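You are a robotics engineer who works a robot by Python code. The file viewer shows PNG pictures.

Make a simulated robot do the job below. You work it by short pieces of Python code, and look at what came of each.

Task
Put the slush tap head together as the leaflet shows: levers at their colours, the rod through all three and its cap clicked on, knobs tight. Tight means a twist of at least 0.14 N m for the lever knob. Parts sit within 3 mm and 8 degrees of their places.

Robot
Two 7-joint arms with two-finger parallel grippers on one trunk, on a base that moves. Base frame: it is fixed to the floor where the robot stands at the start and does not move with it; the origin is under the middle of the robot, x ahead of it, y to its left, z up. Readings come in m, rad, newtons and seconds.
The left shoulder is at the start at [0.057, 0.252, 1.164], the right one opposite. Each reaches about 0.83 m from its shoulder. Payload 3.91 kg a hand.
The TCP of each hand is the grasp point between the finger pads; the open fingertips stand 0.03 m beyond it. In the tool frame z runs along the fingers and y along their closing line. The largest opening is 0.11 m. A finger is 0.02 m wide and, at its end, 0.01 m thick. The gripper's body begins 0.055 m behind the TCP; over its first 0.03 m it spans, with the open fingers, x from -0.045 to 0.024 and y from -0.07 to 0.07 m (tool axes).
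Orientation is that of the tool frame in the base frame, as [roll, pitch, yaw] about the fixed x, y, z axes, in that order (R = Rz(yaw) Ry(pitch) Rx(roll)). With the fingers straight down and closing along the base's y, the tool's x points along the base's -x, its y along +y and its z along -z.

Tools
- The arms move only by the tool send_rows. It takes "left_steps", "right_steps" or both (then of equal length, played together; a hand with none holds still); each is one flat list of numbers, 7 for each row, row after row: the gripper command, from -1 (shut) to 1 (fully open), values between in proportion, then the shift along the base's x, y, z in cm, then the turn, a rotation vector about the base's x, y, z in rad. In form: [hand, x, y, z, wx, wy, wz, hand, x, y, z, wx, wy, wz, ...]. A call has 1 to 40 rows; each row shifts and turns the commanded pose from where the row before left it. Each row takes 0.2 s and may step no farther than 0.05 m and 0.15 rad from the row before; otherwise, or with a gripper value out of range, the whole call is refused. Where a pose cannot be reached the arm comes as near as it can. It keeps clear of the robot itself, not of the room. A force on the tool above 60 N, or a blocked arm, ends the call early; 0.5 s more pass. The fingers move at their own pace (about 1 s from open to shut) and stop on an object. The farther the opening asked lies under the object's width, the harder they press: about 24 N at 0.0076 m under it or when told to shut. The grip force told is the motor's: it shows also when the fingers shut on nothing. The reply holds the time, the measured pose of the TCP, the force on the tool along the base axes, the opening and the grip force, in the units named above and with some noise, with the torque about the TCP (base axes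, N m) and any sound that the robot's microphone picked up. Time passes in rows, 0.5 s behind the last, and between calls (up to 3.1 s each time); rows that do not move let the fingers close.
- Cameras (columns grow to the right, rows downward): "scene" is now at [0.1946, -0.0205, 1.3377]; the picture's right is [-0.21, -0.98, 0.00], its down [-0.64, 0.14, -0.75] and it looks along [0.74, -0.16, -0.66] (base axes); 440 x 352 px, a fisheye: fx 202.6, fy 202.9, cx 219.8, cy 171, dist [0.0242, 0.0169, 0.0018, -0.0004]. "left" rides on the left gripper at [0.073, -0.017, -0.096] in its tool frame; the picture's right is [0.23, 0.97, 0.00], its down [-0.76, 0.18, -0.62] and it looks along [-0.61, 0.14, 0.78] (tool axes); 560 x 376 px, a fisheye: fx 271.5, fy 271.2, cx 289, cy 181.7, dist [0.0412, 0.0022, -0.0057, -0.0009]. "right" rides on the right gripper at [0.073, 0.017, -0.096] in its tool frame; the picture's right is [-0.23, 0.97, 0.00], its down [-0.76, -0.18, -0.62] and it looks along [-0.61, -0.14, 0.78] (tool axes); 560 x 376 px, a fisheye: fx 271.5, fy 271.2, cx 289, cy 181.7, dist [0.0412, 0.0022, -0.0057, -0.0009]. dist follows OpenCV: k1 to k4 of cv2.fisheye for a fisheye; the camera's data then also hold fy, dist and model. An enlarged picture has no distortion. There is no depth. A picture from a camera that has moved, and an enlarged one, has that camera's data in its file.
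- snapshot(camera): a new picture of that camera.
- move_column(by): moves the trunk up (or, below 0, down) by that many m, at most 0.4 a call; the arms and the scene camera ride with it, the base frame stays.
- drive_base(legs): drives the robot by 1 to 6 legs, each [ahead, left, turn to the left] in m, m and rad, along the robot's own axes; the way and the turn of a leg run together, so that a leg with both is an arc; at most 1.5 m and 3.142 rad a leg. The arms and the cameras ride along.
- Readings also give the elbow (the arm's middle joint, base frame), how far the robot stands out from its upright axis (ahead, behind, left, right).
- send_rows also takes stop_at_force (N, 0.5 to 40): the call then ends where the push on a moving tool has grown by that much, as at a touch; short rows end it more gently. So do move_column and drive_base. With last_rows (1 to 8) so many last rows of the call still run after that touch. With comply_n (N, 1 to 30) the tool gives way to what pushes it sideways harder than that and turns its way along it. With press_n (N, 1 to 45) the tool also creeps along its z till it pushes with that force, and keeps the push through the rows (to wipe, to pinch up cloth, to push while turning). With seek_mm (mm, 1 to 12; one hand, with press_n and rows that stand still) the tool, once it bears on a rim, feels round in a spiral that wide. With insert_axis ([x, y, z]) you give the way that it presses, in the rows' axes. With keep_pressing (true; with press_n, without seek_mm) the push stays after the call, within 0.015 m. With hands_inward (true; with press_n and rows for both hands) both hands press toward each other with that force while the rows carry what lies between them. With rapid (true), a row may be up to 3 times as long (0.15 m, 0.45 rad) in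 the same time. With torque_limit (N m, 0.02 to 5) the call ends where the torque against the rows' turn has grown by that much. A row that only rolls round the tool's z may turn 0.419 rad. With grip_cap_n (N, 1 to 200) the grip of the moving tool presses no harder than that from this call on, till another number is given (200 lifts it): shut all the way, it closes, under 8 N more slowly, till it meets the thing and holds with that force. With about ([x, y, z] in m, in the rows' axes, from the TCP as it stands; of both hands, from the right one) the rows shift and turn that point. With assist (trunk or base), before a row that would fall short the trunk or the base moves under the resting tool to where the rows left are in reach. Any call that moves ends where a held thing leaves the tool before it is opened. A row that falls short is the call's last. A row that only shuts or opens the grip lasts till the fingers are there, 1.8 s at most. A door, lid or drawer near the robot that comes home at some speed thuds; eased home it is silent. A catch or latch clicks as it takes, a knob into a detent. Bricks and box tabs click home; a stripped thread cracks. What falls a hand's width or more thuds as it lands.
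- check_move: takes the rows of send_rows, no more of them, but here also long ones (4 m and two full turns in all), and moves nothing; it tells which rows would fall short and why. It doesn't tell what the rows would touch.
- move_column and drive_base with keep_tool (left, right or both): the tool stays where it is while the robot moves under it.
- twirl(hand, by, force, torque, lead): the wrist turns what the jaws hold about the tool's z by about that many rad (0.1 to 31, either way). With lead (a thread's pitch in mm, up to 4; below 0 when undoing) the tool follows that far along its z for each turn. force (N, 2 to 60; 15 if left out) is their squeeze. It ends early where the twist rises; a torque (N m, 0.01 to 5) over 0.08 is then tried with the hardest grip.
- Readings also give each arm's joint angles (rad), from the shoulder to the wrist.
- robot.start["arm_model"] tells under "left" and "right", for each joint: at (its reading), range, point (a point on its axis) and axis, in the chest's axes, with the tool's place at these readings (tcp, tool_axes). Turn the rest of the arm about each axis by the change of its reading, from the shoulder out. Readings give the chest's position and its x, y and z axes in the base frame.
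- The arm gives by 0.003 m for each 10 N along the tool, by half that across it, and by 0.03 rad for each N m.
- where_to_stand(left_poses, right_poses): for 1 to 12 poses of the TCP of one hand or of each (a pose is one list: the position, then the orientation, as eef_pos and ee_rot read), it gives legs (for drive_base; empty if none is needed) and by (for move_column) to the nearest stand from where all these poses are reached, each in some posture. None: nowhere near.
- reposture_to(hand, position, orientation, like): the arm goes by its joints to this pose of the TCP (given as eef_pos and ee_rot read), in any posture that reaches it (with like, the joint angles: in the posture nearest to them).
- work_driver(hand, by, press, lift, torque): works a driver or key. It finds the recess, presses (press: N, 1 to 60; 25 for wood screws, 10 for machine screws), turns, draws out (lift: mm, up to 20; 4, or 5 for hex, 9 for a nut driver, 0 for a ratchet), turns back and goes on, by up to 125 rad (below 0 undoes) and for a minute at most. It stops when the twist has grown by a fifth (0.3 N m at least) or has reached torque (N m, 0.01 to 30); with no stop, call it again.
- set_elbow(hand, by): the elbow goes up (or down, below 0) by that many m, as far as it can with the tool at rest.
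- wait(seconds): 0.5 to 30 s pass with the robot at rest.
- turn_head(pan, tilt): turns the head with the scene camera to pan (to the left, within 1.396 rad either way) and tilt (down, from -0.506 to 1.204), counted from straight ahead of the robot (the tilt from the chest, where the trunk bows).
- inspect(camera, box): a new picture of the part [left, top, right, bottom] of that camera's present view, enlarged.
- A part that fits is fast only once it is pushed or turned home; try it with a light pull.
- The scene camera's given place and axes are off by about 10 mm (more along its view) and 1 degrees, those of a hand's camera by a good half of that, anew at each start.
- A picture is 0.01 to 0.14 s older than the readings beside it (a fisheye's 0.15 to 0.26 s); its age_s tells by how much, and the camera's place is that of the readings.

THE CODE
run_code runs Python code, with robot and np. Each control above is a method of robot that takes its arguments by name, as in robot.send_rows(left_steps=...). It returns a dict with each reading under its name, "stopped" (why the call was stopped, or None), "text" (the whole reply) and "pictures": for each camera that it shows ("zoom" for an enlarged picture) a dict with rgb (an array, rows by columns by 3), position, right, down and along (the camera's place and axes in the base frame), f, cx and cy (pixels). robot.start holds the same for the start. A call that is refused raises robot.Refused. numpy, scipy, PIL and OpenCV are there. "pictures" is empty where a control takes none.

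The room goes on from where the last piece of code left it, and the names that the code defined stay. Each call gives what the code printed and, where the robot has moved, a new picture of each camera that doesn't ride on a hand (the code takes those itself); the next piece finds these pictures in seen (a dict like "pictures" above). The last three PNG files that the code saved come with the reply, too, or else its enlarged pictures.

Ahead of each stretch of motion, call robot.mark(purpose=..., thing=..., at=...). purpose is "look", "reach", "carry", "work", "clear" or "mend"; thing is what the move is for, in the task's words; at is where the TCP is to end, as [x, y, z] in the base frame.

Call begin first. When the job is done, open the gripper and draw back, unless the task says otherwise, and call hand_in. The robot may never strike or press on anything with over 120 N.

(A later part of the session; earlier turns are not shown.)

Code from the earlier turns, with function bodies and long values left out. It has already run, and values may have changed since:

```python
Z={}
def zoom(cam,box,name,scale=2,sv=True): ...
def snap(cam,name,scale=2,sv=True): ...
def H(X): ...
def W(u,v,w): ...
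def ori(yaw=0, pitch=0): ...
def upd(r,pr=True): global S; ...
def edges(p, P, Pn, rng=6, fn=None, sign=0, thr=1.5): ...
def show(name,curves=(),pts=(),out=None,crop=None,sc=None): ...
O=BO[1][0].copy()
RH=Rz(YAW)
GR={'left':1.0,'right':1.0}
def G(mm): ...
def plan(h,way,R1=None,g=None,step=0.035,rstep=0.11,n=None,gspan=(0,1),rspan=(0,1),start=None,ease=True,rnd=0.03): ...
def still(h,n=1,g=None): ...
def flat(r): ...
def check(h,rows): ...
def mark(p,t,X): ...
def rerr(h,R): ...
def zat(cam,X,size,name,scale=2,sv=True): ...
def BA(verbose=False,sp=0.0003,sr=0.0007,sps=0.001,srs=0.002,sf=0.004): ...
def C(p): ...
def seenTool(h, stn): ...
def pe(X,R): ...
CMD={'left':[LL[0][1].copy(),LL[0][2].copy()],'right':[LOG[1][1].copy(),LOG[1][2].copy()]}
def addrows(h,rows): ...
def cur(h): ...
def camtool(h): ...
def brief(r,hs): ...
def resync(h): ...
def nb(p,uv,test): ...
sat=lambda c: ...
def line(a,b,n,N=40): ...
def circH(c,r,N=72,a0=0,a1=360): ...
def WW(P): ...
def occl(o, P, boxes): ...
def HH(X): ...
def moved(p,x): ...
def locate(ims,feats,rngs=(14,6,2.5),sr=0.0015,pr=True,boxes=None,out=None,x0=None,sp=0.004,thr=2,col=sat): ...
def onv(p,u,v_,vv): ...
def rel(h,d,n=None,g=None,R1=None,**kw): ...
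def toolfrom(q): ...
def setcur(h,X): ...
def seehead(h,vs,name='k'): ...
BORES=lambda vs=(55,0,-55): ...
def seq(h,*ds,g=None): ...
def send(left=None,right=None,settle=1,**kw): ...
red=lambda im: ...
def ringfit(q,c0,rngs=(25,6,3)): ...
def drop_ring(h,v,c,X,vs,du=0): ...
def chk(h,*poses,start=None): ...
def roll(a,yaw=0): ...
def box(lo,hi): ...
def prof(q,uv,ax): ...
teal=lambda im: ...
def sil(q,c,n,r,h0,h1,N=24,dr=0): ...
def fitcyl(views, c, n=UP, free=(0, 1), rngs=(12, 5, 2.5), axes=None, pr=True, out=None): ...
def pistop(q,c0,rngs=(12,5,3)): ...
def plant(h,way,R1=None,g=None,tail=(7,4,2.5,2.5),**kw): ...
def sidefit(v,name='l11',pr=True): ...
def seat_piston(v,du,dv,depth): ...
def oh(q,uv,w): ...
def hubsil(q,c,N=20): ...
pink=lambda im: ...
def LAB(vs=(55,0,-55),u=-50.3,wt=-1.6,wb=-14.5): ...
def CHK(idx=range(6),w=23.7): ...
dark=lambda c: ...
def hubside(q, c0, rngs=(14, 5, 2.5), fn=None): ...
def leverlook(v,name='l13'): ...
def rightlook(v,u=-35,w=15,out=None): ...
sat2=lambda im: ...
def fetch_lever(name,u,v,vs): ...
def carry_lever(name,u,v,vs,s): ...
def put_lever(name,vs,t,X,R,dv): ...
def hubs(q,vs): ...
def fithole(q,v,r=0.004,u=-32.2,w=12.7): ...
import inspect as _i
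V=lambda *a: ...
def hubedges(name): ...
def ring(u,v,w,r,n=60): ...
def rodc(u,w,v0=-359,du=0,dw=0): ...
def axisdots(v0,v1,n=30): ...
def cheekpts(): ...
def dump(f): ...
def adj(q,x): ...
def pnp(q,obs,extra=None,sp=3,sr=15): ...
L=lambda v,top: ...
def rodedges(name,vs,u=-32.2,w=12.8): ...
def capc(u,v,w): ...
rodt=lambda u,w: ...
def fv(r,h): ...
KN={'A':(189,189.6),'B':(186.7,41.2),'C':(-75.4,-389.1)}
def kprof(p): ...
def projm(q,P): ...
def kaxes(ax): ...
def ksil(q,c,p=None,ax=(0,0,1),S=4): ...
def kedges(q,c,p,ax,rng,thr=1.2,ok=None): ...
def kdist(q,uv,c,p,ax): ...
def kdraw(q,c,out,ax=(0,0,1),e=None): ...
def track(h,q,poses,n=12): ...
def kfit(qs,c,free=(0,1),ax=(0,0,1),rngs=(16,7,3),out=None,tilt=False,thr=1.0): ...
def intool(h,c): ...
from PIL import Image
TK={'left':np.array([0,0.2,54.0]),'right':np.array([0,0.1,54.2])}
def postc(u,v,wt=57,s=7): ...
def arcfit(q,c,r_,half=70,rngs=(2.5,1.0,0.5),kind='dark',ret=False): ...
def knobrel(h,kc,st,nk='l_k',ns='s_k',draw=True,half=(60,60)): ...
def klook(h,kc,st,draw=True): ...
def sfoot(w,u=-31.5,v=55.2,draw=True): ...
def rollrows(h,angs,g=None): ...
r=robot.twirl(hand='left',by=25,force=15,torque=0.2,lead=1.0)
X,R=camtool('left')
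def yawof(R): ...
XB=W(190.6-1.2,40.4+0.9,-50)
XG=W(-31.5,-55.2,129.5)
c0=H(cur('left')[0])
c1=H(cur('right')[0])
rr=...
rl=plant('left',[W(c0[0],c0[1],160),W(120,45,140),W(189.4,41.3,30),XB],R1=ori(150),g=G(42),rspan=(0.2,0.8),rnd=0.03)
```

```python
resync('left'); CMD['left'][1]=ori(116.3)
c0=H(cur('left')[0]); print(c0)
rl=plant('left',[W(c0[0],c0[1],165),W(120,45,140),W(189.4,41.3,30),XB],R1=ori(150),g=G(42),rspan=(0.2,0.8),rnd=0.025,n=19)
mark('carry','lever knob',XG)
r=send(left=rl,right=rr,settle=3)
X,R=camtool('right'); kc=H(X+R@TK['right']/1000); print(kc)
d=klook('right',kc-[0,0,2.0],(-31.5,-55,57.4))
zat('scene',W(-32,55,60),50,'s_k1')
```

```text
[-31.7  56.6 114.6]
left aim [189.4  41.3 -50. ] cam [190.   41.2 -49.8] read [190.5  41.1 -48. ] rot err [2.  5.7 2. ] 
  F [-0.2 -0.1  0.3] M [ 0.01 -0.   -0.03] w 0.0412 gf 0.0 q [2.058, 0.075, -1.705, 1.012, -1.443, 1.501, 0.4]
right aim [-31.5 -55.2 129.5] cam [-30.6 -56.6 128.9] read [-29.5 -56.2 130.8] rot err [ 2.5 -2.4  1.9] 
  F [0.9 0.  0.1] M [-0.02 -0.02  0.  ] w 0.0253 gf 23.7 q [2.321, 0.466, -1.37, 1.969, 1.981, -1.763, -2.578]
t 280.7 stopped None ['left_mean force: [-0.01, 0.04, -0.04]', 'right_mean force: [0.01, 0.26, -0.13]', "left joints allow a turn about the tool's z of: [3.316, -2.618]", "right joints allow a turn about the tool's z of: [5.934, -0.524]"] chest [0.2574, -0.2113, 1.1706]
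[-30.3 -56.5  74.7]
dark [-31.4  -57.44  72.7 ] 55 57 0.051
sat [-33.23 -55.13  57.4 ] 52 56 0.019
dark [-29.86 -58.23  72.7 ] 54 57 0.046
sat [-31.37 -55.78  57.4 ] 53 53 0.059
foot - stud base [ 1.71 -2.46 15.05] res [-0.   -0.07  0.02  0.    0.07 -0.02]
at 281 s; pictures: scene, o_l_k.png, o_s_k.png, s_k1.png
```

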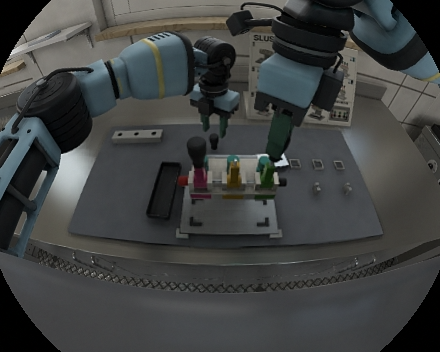

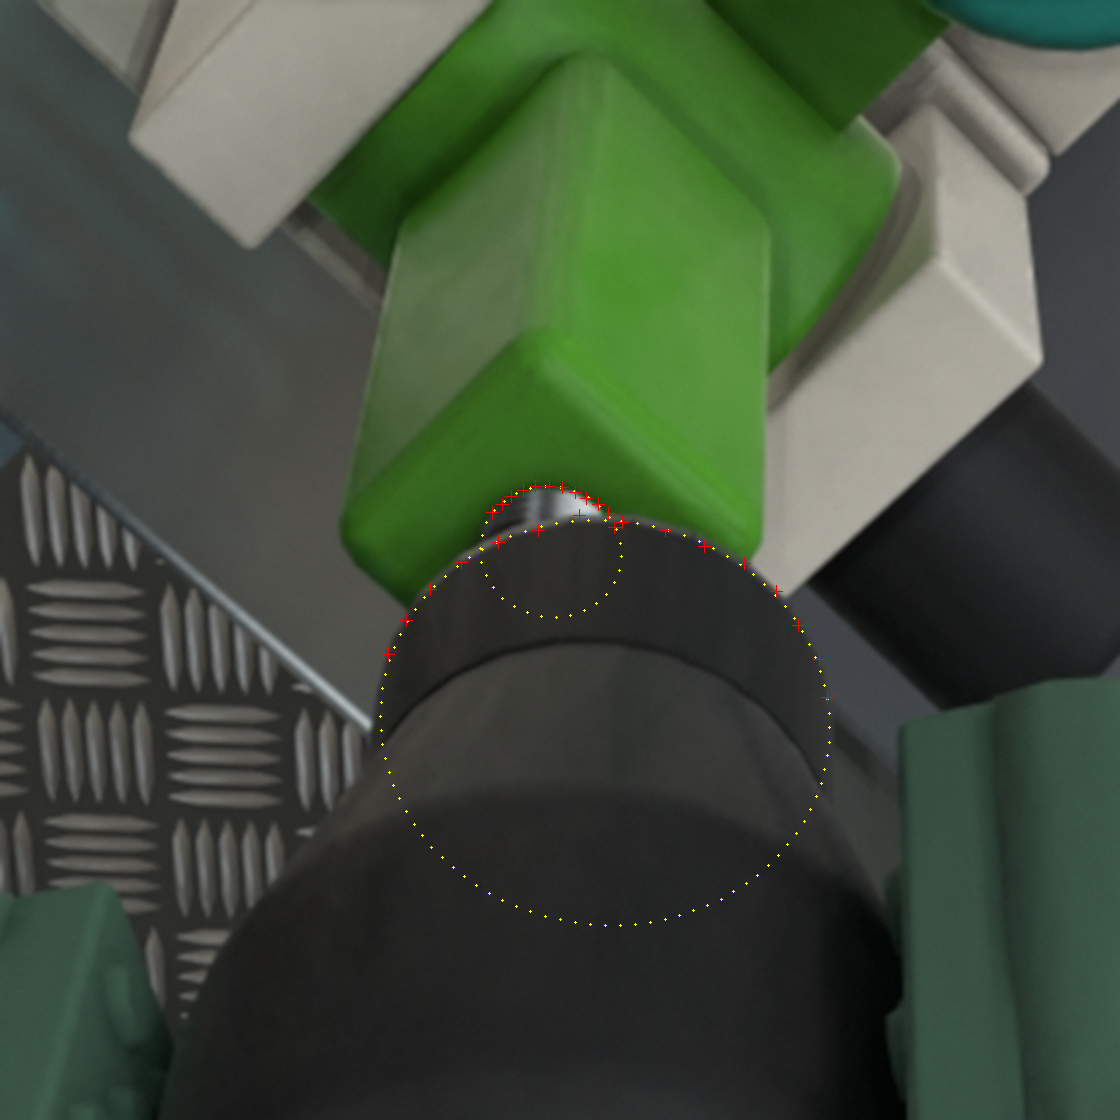

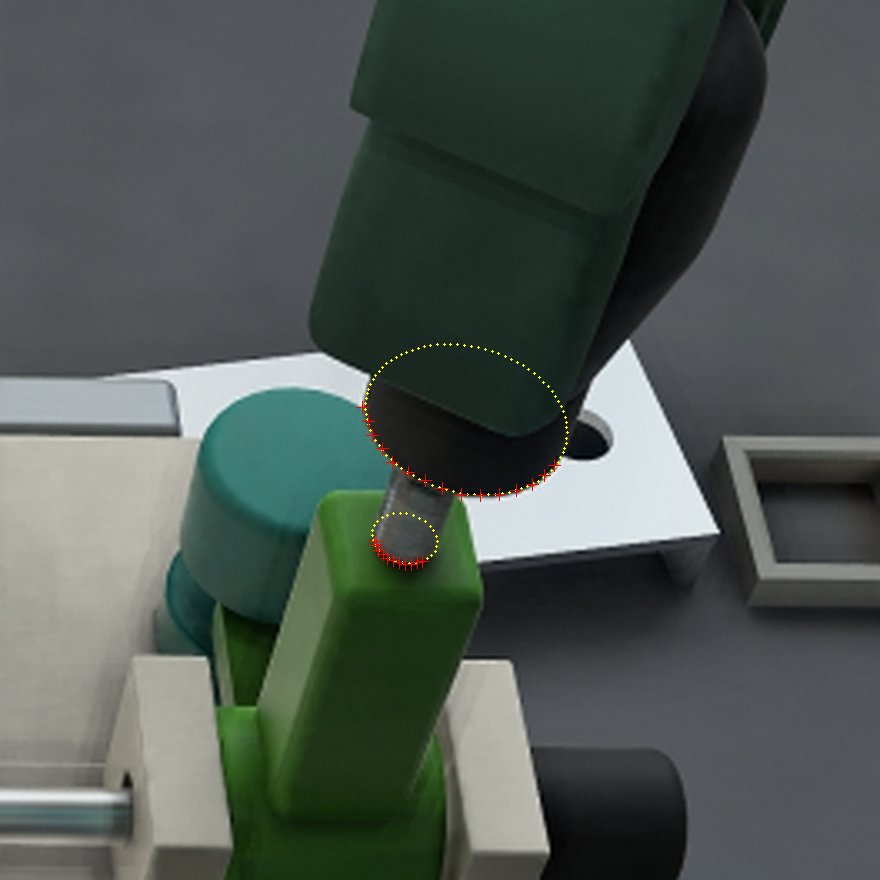

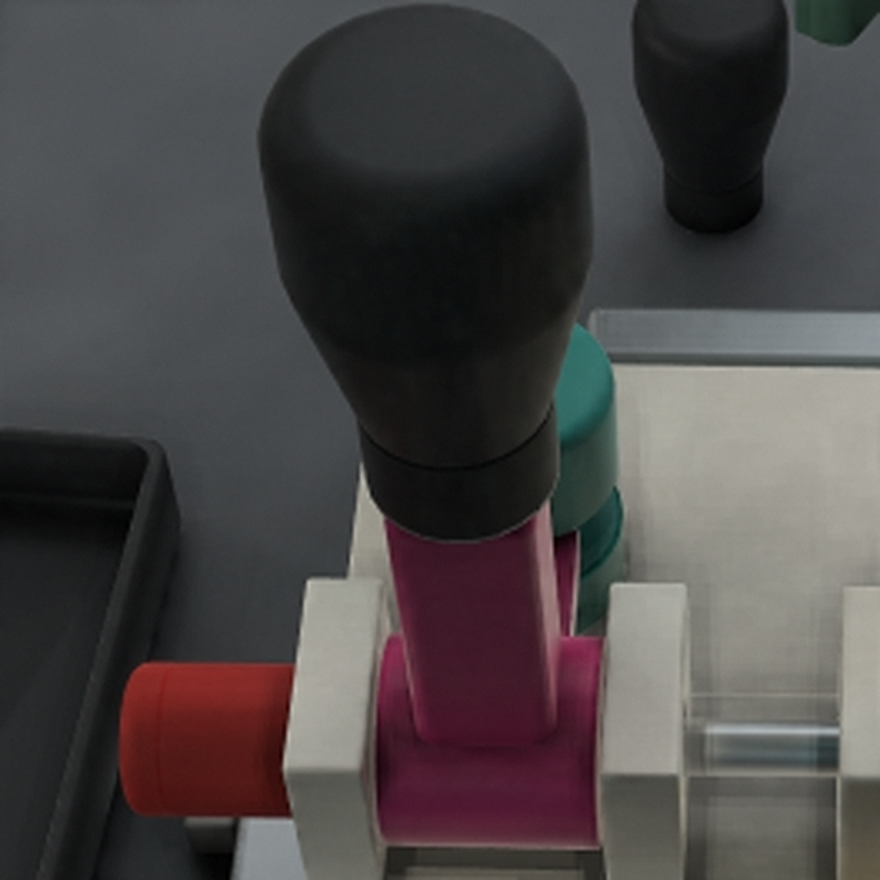

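```python
zat('left',W(*KN['B'],-112),80,'l_kb',sv=False)
cB,_=kfit([C('l_kb')],(189.5,41.3,-138),free=(0,1,2),rngs=(25,10,3))
X,R=camtool('left'); tb=intool('left',cB); print(tb)
ax_=H(X+R[:,2]*tb[2]/1000)
dl=np.array([cB[0]-ax_[0],cB[1]-ax_[1],-(tb[2]-54.3)]); print(dl)
rl=plant('left',[cur('left')[0]+RH@dl/1000],g=G(37))
rr=V(seq('right',(-0.9,1.3,-0.7),(-0.75,1.15,-0.8)),still('right',2))
mark('carry','lever knob',cur('right')[0]+RH@np.array([-1.65,2.45,-1.5])/1000)
r=send(left=rl,right=rr,settle=2)
d=klook('right',(-32,-55.4,71.2),(-32.3,-55.4,57.4))
zat('left',W(*KN['B'],-112),100,'l_kb',sv=False)
cB,_=kfit([C('l_kb')],cB,free=(0,1,2),rngs=(16,6,3),out='ob'); print(intool('left',cB))
```

```text
knob [ 189.61   42.14 -138.07] ax [   0.    0. 1000.] n [155] med 0.039
[-0.2764 -0.7418 88.2846]
[  0.1082   0.7368 -33.9846]
left aim [189.5  42.  -84. ] cam [189.1  41.7 -85.7] read [190.2  41.4 -84.1] rot err [3.5 6.5 0.3] 
  F [-0.2  0.3  0.3] M [ 0.    0.02 -0.02] w 0.0375 gf 0.0 q [2.004, 0.073, -1.728, 1.011, -1.473, 1.449, 0.4]
right aim [-33.2 -52.8 128. ] cam [-33.1 -52.2 127.5] read [-32.9 -52.4 128.5] rot err [ 2.9 -1.9  2. ] 
  F [-0.4 -0.2 -1.6] M [ 0.01 -0.01  0.01] w 0.0253 gf 24.1 q [2.32, 0.457, -1.372, 1.972, 1.979, -1.758, -2.567]
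t 282.2 stopped None ['left_mean force: [0.57, -0.39, -0.09]', 'right_mean force: [0.13, -0.31, -0.41]', "left joints allow a turn about the tool's z of: [3.316, -2.618]", "right joints allow a turn about the tool's z of: [5.934, -0.524]"] chest [0.2574, -0.2113, 1.1706]
dark [-34.03 -53.01  71.2 ] 57 57 0.043
sat [-33.05 -54.68  57.4 ] 35 51 0.088
dark [-31.86 -54.51  71.2 ] 52 55 0.059
sat [-31.37 -55.85  57.4 ] 51 57 0.071
foot - stud base [-0.85  1.63 14.18] res [-0.   -0.15  0.05  0.    0.15 -0.05]
knob [ 189.44   41.56 -138.89] ax [   0.    0. 1000.] n [152] med 0.059
[ 0.8036 -0.049  53.1861]
at 282 s; pictures: scene, o_l_k.png, o_s_k.png, ob0.png
```

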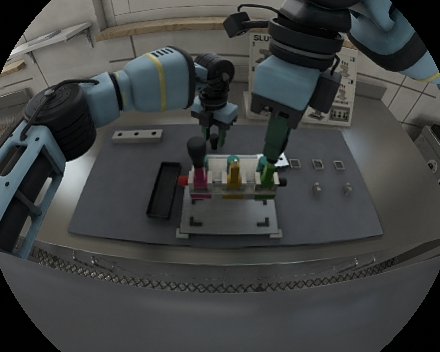

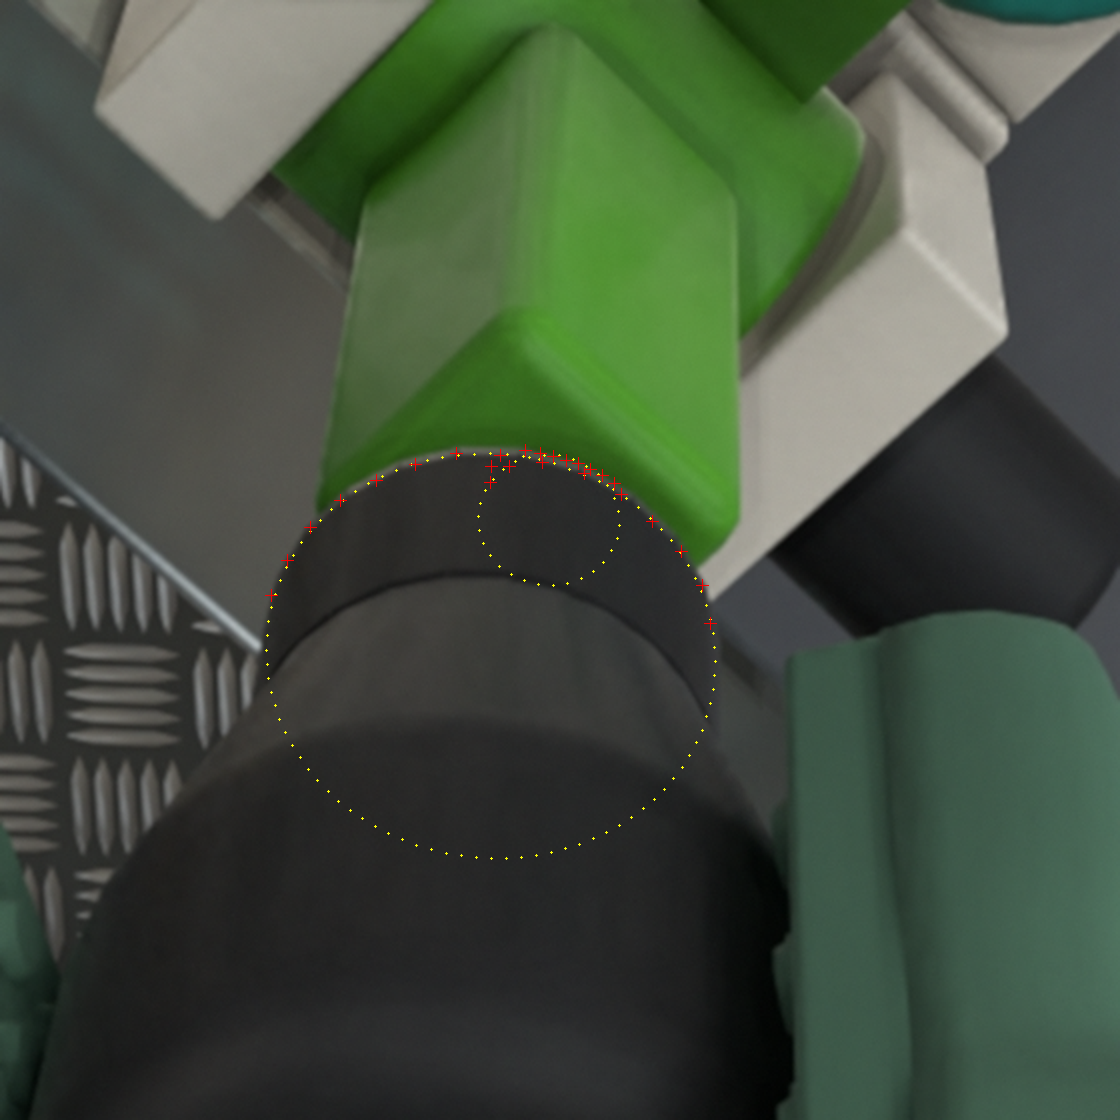

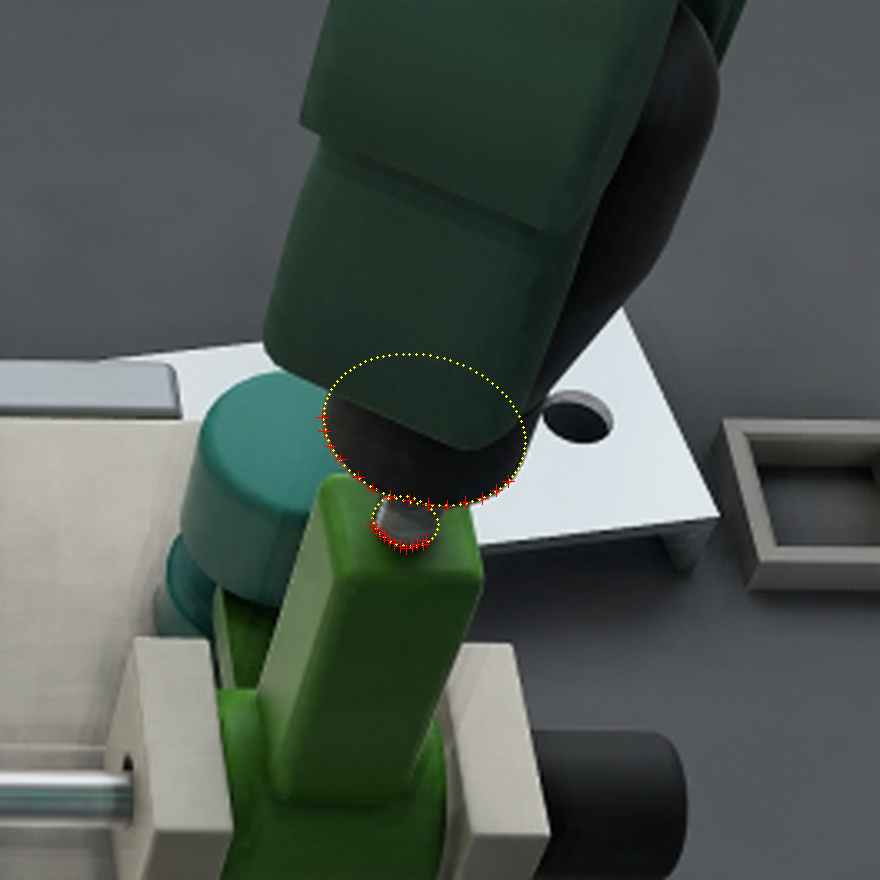

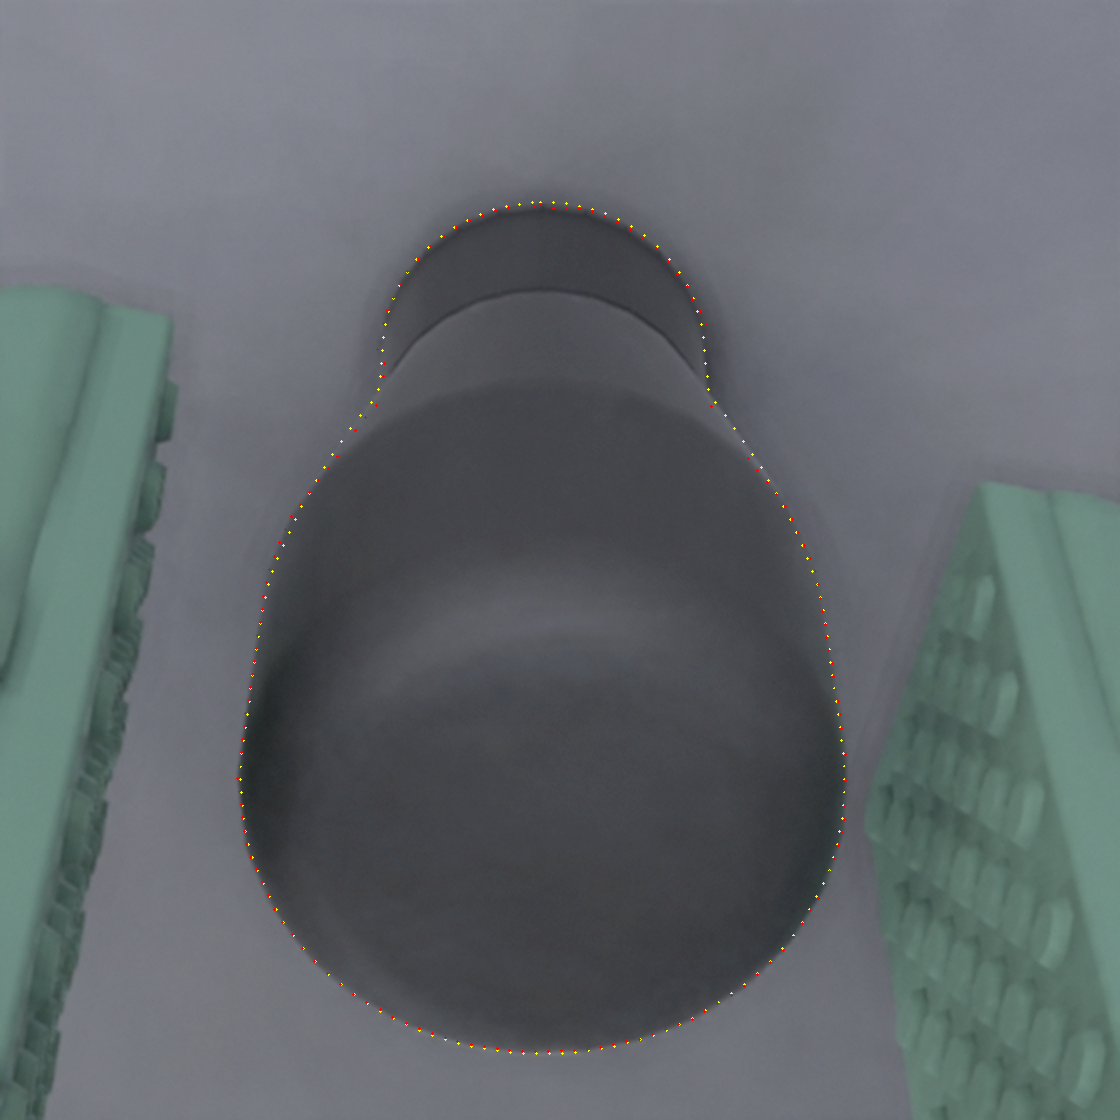

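```python
def rel2(pairs):
    A=[];B=[]
    for q,f,s in pairs:
        cam=(np.array(q['position'])-O)@RH*1000; f=np.array(f); d=f-cam; d/=np.linalg.norm(d); Pm=np.eye(3)-np.outer(d,d)
        A.append(Pm); B.append(Pm@(f-np.array(s)))
    A=np.vstack(A);B=np.concatenate(B); d,*_=np.linalg.lstsq(A,B,rcond=None); print('rel',np.round(d,2),np.round(A@d-B,2)); return d
s1=oh(C('l_k'),(528,532),57.4); print(s1)
d=rel2([(C('l_k'),(-34.03,-53.01,71.2),np.r_[s1[:2],57.4]),(C('s_k'),(-31.86,-54.51,71.2),(-31.37,-55.82,57.4))])
```

```text
[-34.  -54.4  57.4]
rel [-0.18  1.23 13.43] [-0.   -0.04  0.01  0.    0.04 -0.01]
at 282 s; pictures: none, as the robot has not moved
```

```python
mark('carry','lever knob',cur('right')[0]+RH@np.array([0.15,-1.15,-10.4])/1000)
r=send(right=seq('right',(0.15,-1.15,-1.0),(0,0,-1.2),(0,0,-1.2),*[(0,0,-1.0)]*7),stop_at_force=2.5)
zat('right',W(-32,-55,62),60,'l_k')
g=sfoot(61.5,-31.4,-55.8)
```

```text
right aim [-33.  -53.9 117.6] cam [-34.3 -55.  116.7] read [-33.  -53.8 117.4] rot err [ 1.  -4.1  2.1] 
  F [0.1 0.9 0.2] M [ 0.01 -0.02  0.01] w 0.0253 gf 24.6 q [2.302, 0.466, -1.379, 1.995, 1.96, -1.745, -2.56]
t 284.7 stopped None ["right joints allow a turn about the tool's z of: [5.934, -0.524]"] chest [0.2574, -0.2113, 1.1706]
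dark [-32.86 -55.73  61.5 ] 49 52 0.054
foot at u=-31.4: [-31.4  -56.33  59.71]
at 285 s; pictures: scene, l_k.png, o_s_k.png
```

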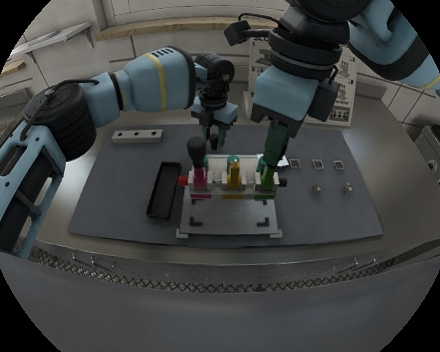

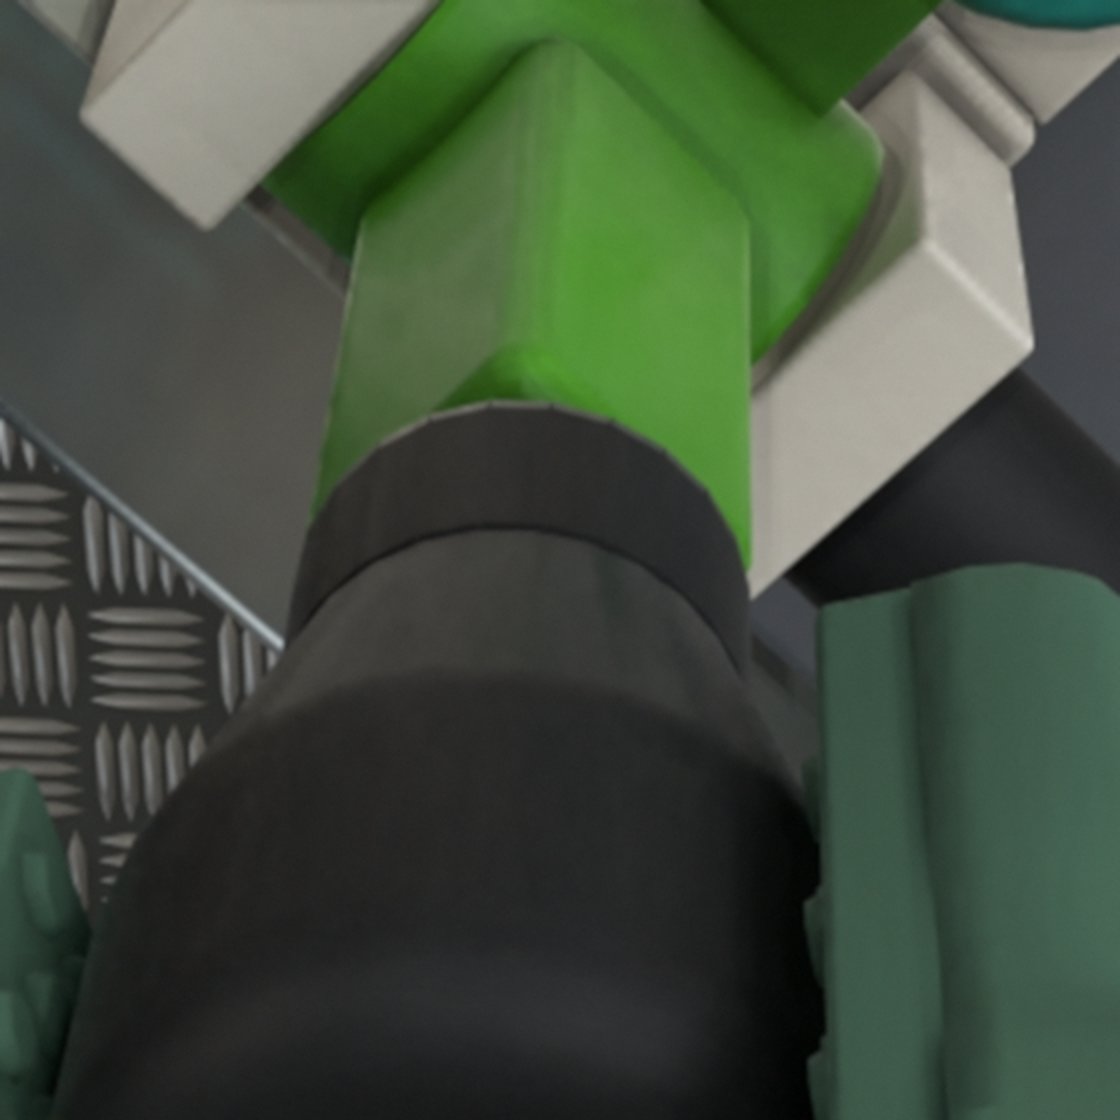

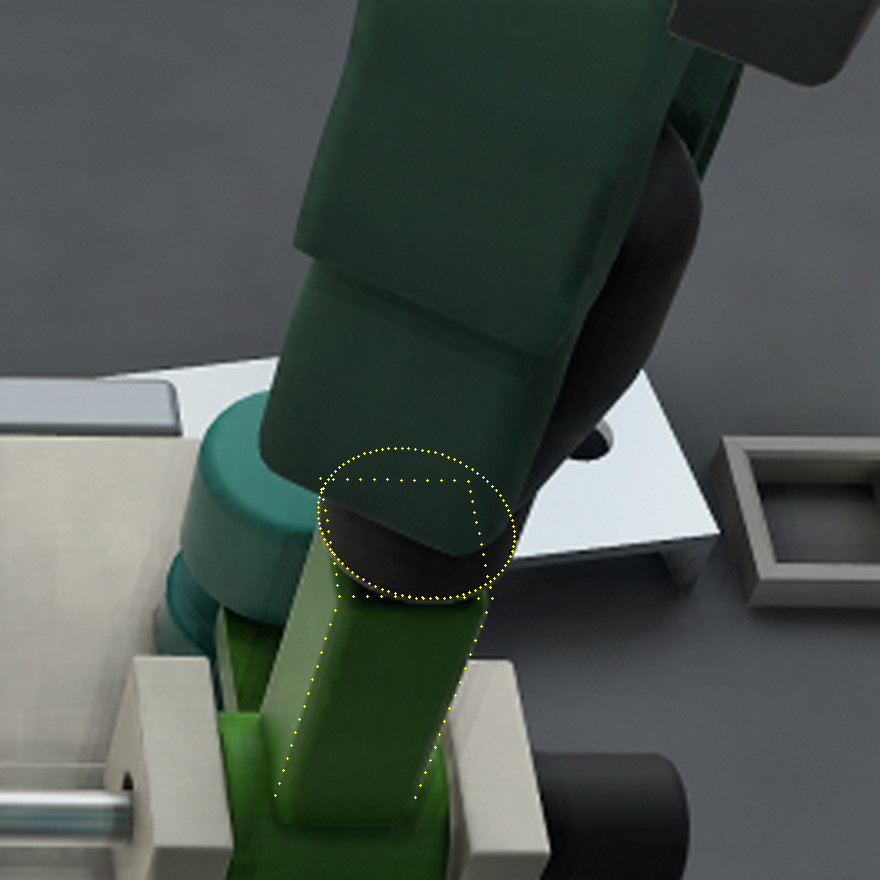

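```python
mark('work','lever knob',cur('right')[0]-np.array([0,0,0.001]))
r=send(right=rollrows('right',[0.12,0.22]+[0.3]*15+[0.2,0.1]),press_n=4,torque_limit=0.1)
g=sfoot(60,-32,-55.8)
```

```text
right aim [-33.  -53.9 117.6] cam [-33.3 -54.9 116.4] read [-32.1 -55.1 116. ] rot err [ 2.3  2.3 -0.5] 
  F [ 0.4 -0.5  3.9] M [-0.08 -0.    0.02] w 0.0253 gf 24.2 q [2.787, 0.429, -1.923, 1.991, 2.248, -1.335, 2.34]
t 288.9 stopped None ["right joints allow a turn about the tool's z of: [0.698, -5.585]"] chest [0.2573, -0.2115, 1.1706]
dark [-31.73 -55.78  60.  ] 53 53 0.041
foot at u=-32.0: [-32.   -55.67  60.33]
at 289 s; pictures: scene, o_s_k.png
```

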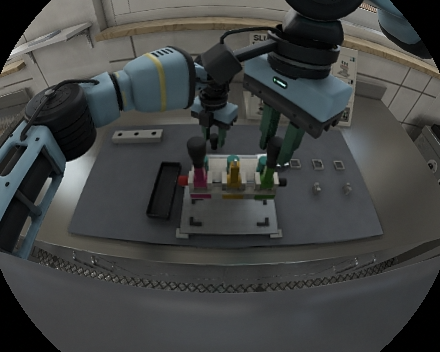

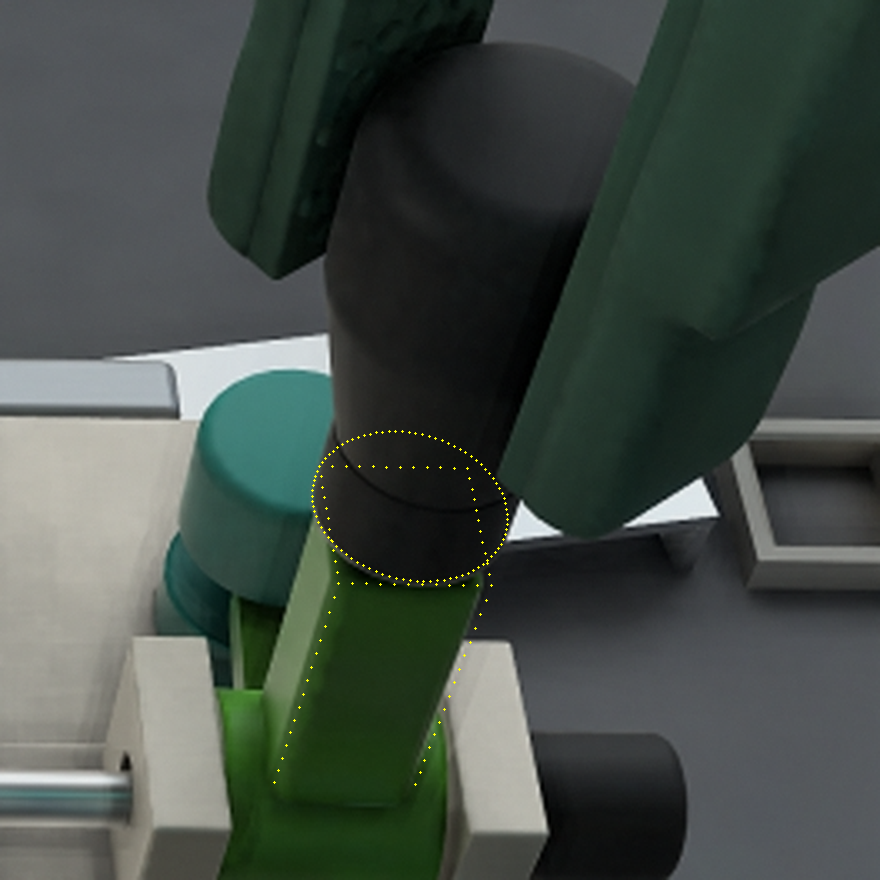

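```python
def stroke(h,back,fwd,step=0.3):
    nb=int(np.ceil((back-0.45)/0.4)); ab=[0.2]+[(back-0.45)/nb]*nb+[0.25]
    rows=V(still(h,1,G(35)),rollrows(h,[-a for a in ab],G(35)),still(h,1,-1))
    r=send(**{h:rows},settle=0)
    nf=int(np.ceil((fwd-0.55)/step)); af=[0.15]+[(fwd-0.55)/nf]*nf+[0.25,0.15]
    r=send(**{h:rollrows(h,af)},press_n=3,torque_limit=0.1)
    return r
mark('work','lever knob',cur('right')[0]-np.array([0,0,0.001]))
r=stroke('right',5.1,5.1)
g=sfoot(59,-32,-55.8)
```

```text
right aim [-33.3 -54.9 116.4] cam [-33.8 -53.1 114.5] read [-33.  -53.  115.8] rot err [-2.9 -2.6  1.7] 
  F [-0.2 -0.6 -0.8] M [ 0.01  0.01 -0.02] w 0.0253 gf 24.1 q [2.264, 0.457, -1.354, 1.995, 1.939, -1.768, -2.508]
t 293.5 stopped None ["right joints allow a turn about the tool's z of: [5.76, -0.524]"] chest [0.255, -0.2129, 1.1725]
right aim [-33.3 -54.9 116.4] cam [-33.5 -54.7 114.5] read [-32.2 -54.9 113.4] rot err [-2.2  4.7 -1.3] 
  F [-1.4 -0.6  3.8] M [-0.14  0.15  0.03] w 0.0253 gf 23.8 q [2.728, 0.442, -1.873, 1.993, 2.206, -1.372, 2.374]
t 297.9 stopped None ["right joints allow a turn about the tool's z of: [0.698, -5.585]"] chest [0.2547, -0.213, 1.1725]
dark [-31.56 -56.54  59.  ] 48 53 0.065
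foot at u=-32.0: [-32.   -56.36  59.53]
at 298 s; pictures: scene, o_s_k.png
```

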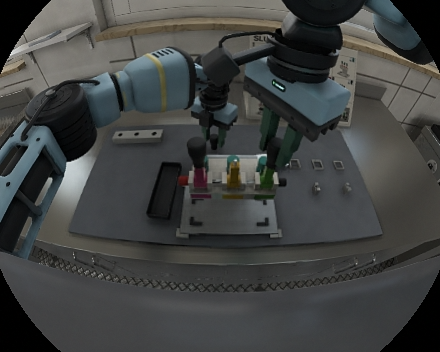

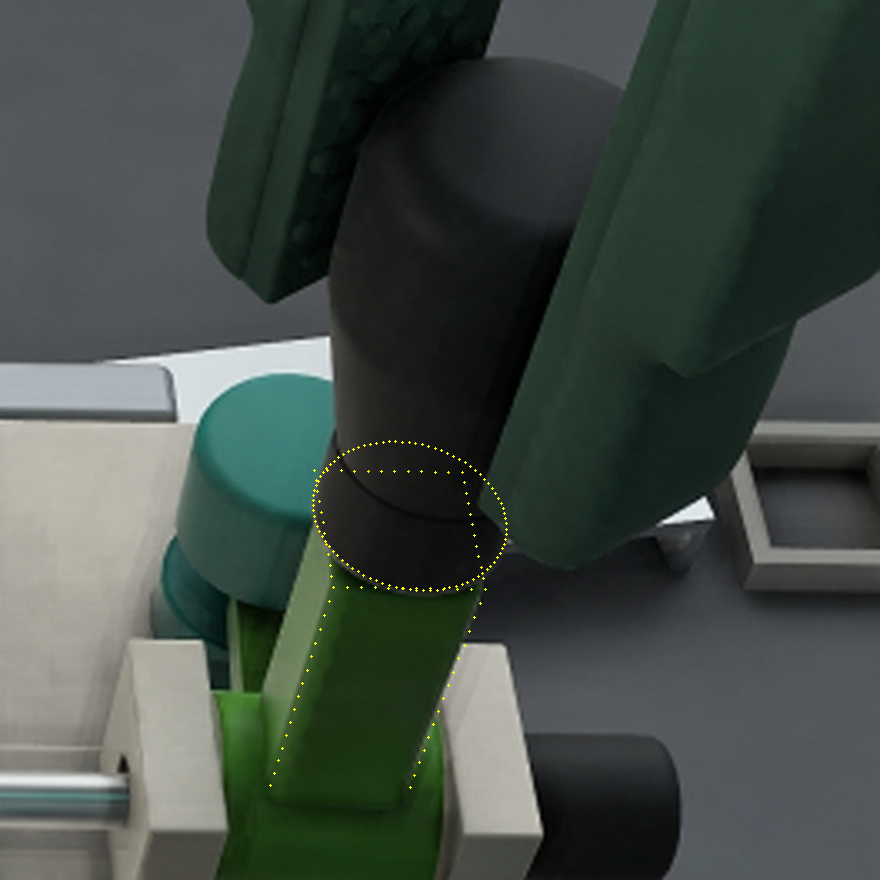

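```python
mark('work','lever knob',cur('right')[0]-np.array([0,0,0.001]))
r=stroke('right',5.0,4.7)
g=sfoot(58.5,-32,-55.8)
```

```text
right aim [-33.5 -54.7 114.5] cam [-32.9 -53.4 113.6] read [-30.8 -51.8 113.5] rot err [-6.5 -2.   5.2] 
  F [0.3 1.  0.8] M [-0.    0.08  0.02] w 0.0253 gf 24.4 q [2.265, 0.457, -1.367, 1.991, 1.943, -1.765, -2.416]
t 302.1 stopped None ["right joints allow a turn about the tool's z of: [5.76, -0.524]"] chest [0.2564, -0.2121, 1.1727]
right aim [-33.5 -54.7 114.5] cam [-32.8 -53.7 112. ] read [-32.3 -53.  112.3] rot err [-4.5 -3.1  1.2] 
  F [-1.7 -2.7  4.4] M [-0.19  0.15 -0.01] w 0.0253 gf 24.0 q [2.688, 0.447, -1.834, 1.997, 2.175, -1.398, 2.1]
t 306.2 stopped None ["right joints allow a turn about the tool's z of: [1.047, -5.236]"] chest [0.2561, -0.2123, 1.1727]
dark [-31.96 -55.93  58.5 ] 48 51 0.055
foot at u=-32.0: [-32.   -55.91  58.55]
at 306 s; pictures: scene, o_s_k.png
```

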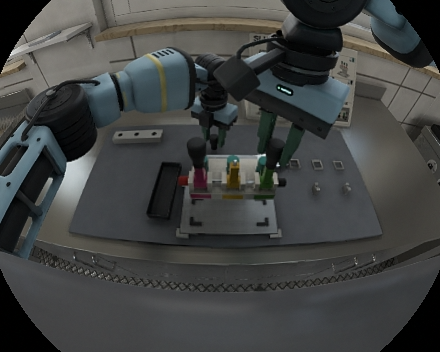

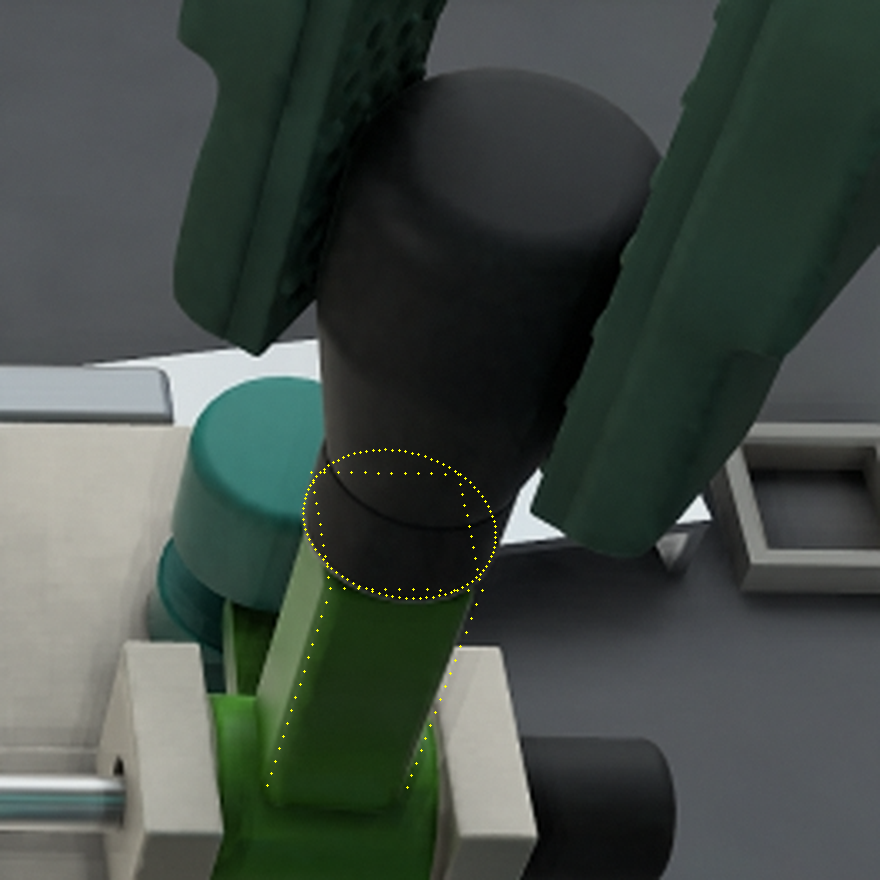

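```python
mark('work','lever knob',cur('right')[0]-np.array([0,0,0.0012]))
r=robot.twirl(hand='right',by=15,force=15,torque=0.2,lead=1.25)
upd(r,False); print(r['text'].split('\n')[0],r['text'].split('\n')[-4:], r['right_grip_width'], r['right_joint angles'])
g=sfoot(57.5,-32,-55.8)
```

```text
time_s: 341.5 ['head pan, tilt: [0.0, 0.918]', 'fingers rolled: 3.91', 'strokes: 5', 'stopped: the twist at the wrist rose to the torque asked for'] 0.0405 [2.149, 0.435, -1.237, 2.002, 1.881, -1.862, 0.297]
Traceback (most recent call last):
  File "code155", line 4, in <module>
    g=sfoot(57.5,-32,-55.8)
  File "code143", line 5, in sfoot
    f,p1=arcfit(q,(u,v,w),KP[0],75,rngs=(3.5,1.2,0.5))
         ~~~~~~^^^^^^^^^^^^^^^^^^^^^^^^^^^^^^^^^^^^^^^
  File "code141", line 17, in arcfit
    s_=least_squares(f,c[:2],loss='cauchy',f_scale=0.1); c[:2]=s_.x
  File "code141", line 16, in <lambda>
    f=lambda x: np.r_[np.hypot(pts[:,0]-x[0],pts[:,1]-x[1])-r_]
                               ~~~^^^^^
IndexError: too many indices for array: array is 1-dimensional, but 2 were indexed
at 342 s; pictures: scene, 964_zoom.png
```

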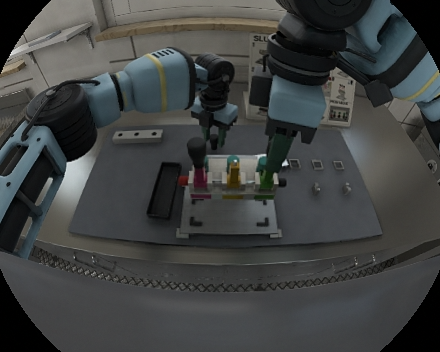

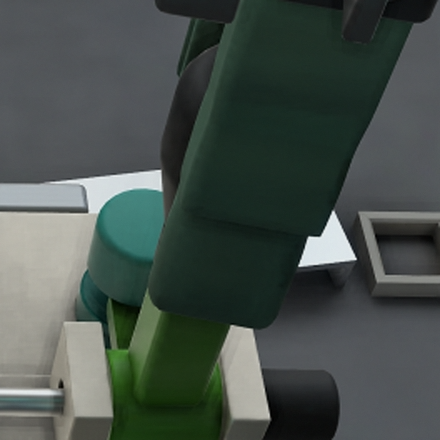

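```python
X,R=camtool('right'); yr=yawof(R); print(H(X),yr)
resync('right'); CMD['right'][1]=ori(yr); GR['right']=G(40)
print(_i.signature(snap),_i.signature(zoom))
a=robot.snapshot(camera='left')['pictures']['left']; b=robot.snapshot(camera='right')['pictures']['right']
Image.fromarray(np.vstack([a['rgb'],b['rgb']]).astype(np.uint8)).resize((1120,1504),Image.BICUBIC).save('hands.png')
zat('scene',W(42,160,-128),110,'s_t')
q=robot.inspect(camera='scene',box=[248,88,356,128])['pictures']['zoom']
im=np.asarray(q['rgb']).astype(float); im=np.clip(im*1.7,0,255)
Image.fromarray(im.astype(np.uint8)).resize((im.shape[1]*3,im.shape[0]*3),Image.BICUBIC).save('leaf.png')
print(list(Z.keys()))
```

```text
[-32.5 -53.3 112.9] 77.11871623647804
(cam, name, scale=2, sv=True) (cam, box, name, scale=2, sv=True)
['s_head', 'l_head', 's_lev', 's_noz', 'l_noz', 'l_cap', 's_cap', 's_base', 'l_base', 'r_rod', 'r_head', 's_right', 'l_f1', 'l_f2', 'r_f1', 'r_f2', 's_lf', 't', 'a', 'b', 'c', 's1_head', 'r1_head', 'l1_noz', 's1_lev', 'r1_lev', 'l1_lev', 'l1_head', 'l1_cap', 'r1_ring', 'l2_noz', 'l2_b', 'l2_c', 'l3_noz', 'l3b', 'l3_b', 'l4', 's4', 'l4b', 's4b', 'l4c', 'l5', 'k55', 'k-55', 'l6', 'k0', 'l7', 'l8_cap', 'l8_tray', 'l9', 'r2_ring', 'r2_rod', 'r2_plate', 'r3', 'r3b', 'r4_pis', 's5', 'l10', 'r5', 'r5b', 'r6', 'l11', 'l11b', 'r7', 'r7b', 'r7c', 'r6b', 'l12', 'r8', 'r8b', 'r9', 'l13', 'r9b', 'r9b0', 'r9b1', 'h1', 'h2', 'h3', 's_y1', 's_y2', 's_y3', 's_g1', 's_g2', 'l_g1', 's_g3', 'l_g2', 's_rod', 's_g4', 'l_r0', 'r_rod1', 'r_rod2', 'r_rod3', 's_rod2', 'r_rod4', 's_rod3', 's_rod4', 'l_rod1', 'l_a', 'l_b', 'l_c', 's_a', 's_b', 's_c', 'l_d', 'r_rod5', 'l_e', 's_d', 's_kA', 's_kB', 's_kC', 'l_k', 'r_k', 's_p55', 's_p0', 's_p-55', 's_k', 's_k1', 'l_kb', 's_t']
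at 342 s; pictures: hands.png, s_t.png, leaf.png
```

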